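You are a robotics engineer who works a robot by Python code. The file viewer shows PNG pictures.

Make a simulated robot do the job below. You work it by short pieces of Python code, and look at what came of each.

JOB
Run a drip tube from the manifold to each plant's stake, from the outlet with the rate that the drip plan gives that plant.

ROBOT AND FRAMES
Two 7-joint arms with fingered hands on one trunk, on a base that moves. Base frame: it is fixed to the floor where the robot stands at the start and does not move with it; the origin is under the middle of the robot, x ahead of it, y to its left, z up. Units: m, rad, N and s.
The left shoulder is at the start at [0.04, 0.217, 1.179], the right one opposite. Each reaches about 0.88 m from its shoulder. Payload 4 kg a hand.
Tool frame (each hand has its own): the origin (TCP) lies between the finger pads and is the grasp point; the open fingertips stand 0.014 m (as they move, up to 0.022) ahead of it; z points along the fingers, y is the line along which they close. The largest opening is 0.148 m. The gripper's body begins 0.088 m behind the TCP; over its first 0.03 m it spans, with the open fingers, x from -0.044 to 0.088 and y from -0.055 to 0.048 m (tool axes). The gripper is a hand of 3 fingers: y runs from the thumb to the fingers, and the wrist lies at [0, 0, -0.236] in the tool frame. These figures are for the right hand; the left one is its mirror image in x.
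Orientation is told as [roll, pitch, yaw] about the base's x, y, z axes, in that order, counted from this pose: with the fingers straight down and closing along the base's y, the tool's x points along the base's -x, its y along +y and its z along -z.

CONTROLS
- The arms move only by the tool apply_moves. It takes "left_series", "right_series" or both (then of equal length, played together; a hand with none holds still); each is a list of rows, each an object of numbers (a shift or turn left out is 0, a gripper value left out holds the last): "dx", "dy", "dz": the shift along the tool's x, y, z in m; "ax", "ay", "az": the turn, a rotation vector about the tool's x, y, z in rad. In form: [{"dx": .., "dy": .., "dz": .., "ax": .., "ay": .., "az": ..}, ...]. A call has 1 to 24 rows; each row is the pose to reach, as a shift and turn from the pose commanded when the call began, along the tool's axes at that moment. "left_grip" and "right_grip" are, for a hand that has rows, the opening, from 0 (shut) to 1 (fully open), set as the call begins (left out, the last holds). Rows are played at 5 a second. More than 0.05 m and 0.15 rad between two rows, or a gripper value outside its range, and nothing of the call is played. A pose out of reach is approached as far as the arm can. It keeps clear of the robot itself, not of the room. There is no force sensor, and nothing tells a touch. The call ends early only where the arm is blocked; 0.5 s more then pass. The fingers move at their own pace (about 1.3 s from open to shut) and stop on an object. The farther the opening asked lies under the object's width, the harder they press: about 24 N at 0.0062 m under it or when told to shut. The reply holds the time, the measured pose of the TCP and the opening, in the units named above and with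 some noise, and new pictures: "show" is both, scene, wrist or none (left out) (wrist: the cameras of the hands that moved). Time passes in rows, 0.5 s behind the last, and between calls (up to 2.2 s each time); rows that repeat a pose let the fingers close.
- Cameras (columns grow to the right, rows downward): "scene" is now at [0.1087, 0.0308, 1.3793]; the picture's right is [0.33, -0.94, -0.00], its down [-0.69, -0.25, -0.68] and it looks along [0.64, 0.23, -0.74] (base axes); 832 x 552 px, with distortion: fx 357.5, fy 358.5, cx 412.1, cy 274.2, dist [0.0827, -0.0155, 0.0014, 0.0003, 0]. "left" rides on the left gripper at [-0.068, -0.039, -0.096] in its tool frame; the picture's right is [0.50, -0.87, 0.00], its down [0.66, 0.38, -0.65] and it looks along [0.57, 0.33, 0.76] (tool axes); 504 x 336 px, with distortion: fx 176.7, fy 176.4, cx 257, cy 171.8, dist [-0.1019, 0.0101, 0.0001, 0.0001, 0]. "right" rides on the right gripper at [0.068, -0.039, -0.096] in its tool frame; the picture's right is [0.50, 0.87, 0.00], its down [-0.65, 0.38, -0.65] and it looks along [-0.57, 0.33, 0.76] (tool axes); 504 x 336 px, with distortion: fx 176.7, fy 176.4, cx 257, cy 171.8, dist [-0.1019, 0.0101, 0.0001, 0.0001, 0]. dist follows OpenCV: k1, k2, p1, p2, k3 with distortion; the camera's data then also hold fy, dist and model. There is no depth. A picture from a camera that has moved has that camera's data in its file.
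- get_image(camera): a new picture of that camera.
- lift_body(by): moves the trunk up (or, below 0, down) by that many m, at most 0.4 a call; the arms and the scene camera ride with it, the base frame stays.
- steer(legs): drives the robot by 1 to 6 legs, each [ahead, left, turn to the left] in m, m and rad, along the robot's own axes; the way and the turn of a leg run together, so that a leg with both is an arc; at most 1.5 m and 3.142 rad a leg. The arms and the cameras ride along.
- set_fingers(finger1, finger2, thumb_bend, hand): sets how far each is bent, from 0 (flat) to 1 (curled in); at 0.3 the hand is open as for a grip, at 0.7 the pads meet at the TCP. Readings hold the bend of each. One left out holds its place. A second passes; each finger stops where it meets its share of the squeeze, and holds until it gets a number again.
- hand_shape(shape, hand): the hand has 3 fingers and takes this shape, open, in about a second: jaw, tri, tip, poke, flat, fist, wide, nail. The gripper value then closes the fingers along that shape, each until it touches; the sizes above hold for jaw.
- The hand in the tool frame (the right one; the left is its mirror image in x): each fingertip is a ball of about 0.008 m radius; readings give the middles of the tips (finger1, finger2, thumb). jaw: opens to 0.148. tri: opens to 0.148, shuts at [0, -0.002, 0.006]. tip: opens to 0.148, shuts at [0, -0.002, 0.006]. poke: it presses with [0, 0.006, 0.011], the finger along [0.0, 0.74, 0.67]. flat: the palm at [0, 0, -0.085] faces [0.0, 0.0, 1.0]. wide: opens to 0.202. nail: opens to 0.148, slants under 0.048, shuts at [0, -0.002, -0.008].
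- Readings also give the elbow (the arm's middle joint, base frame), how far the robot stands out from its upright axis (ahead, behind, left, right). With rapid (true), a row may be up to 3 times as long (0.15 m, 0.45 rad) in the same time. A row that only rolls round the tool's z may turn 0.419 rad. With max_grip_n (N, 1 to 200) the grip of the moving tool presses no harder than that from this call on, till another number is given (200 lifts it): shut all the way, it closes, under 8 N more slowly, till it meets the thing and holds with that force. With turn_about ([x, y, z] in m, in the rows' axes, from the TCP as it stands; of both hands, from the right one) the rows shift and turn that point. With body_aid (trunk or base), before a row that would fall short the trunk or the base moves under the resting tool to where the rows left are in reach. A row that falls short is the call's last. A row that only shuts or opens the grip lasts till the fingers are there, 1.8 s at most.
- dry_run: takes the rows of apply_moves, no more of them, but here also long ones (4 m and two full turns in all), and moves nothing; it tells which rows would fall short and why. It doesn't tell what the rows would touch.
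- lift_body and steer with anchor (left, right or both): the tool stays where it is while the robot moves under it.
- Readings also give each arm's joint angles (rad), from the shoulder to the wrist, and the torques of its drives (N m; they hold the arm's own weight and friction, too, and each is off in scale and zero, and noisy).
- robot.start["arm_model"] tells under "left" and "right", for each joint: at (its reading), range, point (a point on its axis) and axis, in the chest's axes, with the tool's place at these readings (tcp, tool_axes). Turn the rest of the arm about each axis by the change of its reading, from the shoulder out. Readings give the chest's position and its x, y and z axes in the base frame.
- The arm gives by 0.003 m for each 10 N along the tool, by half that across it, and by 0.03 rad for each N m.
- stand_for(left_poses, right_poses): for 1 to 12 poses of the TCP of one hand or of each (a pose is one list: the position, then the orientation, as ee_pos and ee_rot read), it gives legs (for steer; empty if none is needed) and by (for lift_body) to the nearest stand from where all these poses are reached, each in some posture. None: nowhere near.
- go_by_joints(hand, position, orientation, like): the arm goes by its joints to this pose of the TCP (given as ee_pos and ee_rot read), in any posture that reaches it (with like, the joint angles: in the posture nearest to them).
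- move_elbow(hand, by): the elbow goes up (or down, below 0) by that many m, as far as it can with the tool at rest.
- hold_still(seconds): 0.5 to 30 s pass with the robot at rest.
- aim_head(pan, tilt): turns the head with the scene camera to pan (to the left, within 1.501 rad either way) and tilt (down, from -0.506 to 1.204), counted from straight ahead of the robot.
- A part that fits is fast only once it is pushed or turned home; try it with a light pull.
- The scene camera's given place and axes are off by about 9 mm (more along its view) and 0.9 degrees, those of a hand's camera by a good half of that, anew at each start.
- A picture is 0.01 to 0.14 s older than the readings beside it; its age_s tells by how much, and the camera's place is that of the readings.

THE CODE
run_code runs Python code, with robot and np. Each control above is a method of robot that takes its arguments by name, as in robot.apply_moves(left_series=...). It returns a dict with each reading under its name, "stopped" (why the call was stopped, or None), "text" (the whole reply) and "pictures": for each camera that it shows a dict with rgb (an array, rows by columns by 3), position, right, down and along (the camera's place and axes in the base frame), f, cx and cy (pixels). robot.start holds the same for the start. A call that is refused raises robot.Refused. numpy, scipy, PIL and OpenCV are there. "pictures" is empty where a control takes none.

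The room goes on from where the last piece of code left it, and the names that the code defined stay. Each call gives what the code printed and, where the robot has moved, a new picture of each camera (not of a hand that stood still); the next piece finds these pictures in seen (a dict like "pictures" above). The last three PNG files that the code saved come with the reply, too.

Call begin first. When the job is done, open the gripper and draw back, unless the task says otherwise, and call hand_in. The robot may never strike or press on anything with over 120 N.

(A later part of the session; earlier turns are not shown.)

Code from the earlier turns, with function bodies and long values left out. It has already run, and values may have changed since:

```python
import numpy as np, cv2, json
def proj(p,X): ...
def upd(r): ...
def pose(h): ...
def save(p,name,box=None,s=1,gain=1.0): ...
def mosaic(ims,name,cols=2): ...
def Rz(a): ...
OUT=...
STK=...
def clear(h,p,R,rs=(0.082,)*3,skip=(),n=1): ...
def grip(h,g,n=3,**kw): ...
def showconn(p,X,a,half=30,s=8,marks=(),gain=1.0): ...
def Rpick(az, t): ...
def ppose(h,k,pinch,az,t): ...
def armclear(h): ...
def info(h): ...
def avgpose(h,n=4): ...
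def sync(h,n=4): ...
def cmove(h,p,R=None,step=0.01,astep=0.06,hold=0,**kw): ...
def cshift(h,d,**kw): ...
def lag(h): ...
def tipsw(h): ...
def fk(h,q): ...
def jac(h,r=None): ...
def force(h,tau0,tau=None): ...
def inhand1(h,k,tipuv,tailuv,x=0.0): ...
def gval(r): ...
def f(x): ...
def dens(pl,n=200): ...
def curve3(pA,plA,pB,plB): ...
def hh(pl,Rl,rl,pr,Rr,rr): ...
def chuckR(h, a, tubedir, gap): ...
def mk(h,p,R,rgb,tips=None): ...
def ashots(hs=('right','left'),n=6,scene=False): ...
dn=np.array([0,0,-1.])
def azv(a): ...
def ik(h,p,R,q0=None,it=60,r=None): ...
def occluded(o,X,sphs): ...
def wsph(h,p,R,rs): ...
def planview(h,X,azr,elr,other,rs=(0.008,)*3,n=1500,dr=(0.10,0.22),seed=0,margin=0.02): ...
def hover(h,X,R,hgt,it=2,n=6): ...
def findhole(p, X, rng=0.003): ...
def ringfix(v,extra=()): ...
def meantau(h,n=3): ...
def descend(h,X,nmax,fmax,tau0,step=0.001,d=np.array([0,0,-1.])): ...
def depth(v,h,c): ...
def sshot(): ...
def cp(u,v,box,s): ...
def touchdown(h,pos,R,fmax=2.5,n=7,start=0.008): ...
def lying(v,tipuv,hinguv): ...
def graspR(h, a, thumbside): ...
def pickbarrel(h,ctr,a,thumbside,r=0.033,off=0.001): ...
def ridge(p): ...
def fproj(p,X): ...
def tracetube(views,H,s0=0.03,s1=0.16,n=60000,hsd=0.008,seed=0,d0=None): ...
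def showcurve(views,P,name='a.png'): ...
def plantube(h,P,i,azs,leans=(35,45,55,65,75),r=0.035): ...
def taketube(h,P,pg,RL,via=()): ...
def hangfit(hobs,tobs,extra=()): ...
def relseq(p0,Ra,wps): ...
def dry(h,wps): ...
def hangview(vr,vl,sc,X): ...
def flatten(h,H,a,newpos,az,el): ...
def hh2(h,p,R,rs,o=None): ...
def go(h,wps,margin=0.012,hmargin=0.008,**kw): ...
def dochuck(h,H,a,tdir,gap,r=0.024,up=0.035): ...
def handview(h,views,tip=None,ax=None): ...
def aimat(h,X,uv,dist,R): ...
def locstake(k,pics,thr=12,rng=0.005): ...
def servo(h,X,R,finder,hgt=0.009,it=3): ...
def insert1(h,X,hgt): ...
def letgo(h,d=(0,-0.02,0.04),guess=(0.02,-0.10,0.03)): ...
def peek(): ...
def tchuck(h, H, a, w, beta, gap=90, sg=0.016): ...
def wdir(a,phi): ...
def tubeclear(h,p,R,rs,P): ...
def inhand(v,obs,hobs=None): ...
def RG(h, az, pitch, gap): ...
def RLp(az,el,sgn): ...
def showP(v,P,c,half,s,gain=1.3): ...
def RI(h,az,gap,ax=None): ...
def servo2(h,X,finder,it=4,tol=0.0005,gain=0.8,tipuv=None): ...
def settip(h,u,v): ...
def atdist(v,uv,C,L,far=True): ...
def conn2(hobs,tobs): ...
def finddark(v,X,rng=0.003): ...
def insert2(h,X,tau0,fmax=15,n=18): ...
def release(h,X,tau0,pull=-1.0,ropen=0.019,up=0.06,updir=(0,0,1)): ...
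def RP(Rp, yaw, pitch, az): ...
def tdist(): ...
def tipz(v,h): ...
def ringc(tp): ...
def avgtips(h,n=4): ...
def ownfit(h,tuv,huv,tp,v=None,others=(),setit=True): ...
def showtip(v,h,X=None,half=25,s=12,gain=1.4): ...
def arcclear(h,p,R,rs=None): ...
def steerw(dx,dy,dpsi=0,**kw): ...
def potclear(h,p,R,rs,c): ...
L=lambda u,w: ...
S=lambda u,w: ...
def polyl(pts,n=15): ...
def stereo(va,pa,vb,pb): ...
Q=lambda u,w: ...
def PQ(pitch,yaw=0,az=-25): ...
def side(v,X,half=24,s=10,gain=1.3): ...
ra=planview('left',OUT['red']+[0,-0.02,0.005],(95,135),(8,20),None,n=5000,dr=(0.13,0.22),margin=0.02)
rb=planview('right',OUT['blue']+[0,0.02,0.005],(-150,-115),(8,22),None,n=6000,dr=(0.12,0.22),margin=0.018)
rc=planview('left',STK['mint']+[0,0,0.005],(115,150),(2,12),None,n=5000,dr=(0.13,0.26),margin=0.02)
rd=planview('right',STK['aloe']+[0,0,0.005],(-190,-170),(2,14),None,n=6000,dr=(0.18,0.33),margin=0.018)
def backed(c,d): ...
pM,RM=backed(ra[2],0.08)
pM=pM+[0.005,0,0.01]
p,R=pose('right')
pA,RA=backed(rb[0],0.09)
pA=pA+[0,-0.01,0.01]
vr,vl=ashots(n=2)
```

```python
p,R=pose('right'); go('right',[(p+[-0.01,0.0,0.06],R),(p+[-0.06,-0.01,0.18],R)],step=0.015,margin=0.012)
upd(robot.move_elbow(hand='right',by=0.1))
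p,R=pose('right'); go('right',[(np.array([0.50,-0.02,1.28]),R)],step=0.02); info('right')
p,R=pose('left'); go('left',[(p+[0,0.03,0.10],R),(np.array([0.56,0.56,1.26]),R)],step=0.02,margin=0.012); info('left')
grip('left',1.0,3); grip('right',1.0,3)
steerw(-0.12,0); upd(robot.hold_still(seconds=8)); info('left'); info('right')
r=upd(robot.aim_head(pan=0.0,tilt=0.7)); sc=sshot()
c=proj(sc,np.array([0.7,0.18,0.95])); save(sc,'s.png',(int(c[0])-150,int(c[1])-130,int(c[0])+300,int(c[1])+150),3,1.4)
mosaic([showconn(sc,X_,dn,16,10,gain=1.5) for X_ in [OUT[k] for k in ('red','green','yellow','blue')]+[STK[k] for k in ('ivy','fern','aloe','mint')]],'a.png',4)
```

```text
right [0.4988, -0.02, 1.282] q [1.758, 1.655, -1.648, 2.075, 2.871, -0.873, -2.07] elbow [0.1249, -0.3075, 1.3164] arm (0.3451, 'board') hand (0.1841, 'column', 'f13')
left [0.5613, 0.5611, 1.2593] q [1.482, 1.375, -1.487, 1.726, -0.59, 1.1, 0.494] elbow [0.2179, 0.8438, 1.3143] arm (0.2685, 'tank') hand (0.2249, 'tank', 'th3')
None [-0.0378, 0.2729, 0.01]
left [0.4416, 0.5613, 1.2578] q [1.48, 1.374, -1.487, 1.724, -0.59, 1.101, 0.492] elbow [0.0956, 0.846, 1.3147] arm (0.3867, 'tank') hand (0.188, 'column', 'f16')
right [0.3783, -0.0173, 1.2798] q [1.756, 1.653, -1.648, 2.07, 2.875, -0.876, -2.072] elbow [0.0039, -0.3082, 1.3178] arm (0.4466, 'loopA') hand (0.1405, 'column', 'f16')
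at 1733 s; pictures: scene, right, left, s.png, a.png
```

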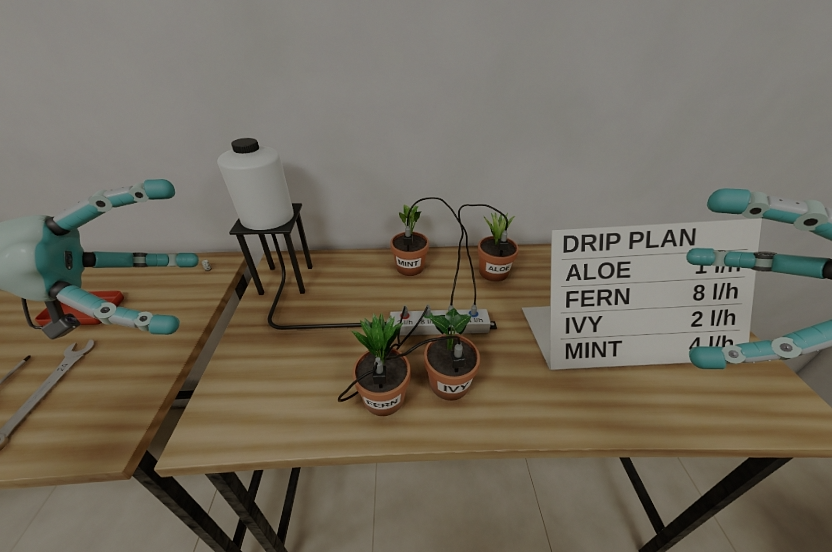

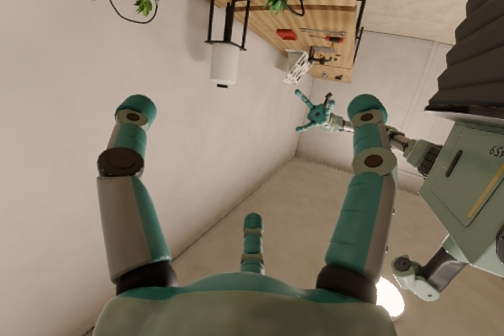

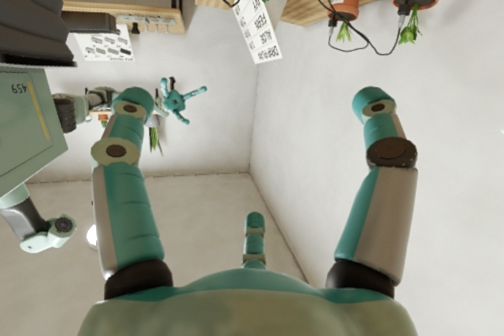

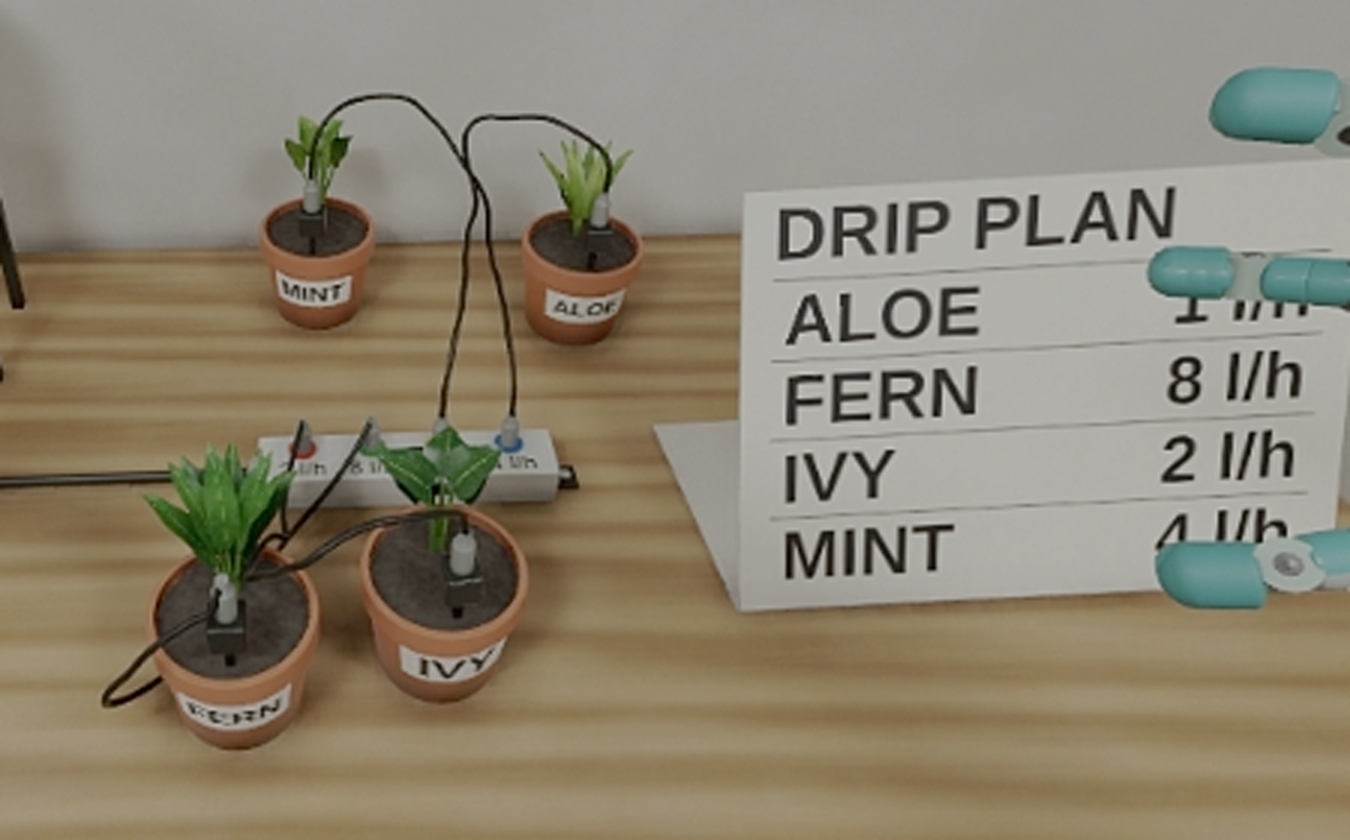

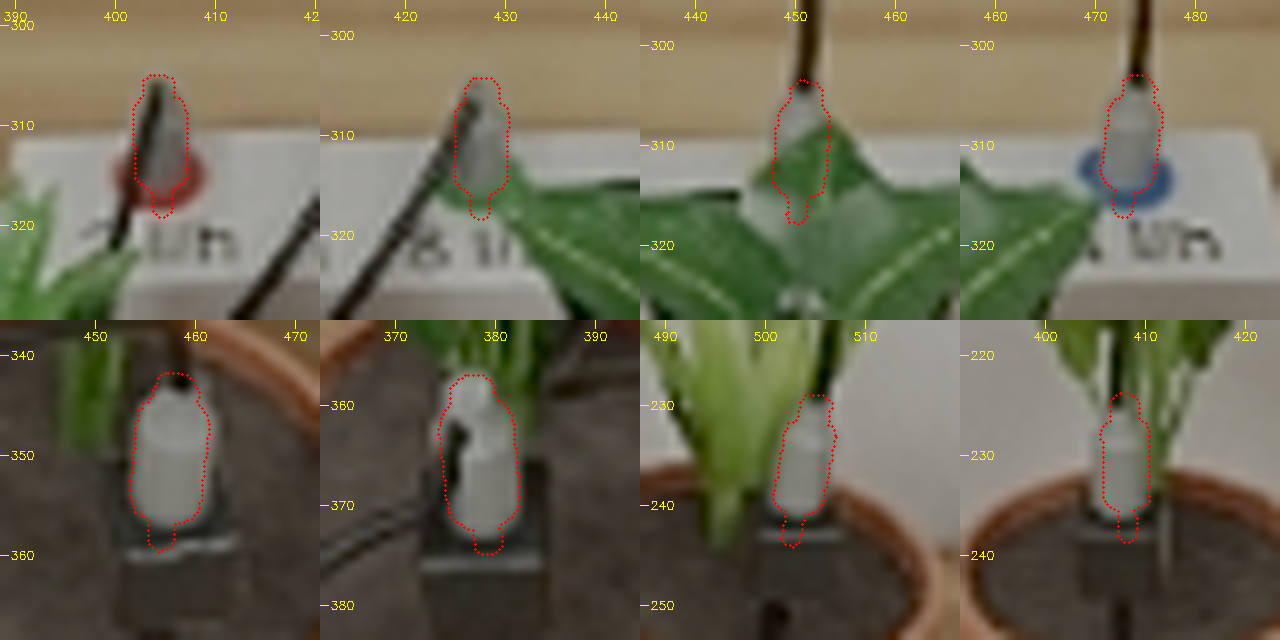

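```python
from PIL import Image
r = robot.get_image(camera="scene")
print(r["text"][:1200])
im = Image.fromarray(r["pictures"]["scene"]["rgb"])
im.resize((im.width*2, im.height*2), Image.LANCZOS).save("final_scene.png")
```

```text
taken
at 1733 s; pictures: final_scene.png
```

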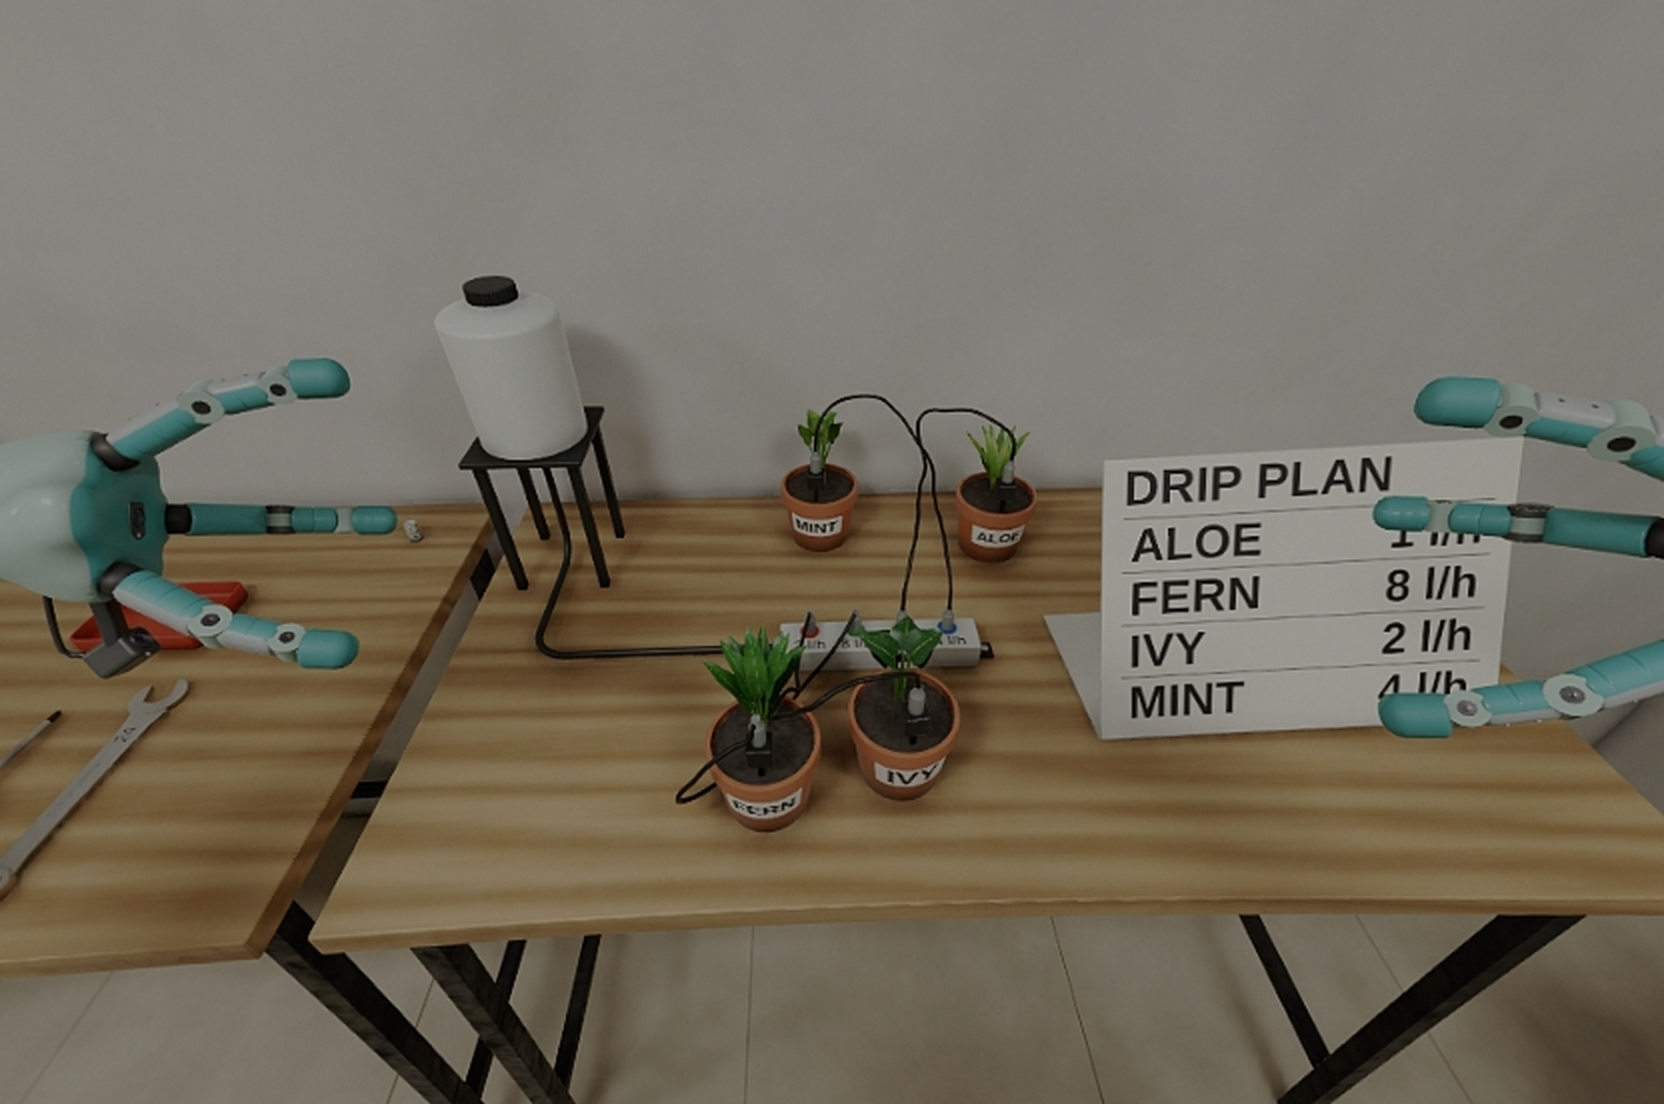

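Request:
hand_in()

```text
Handed in.
```

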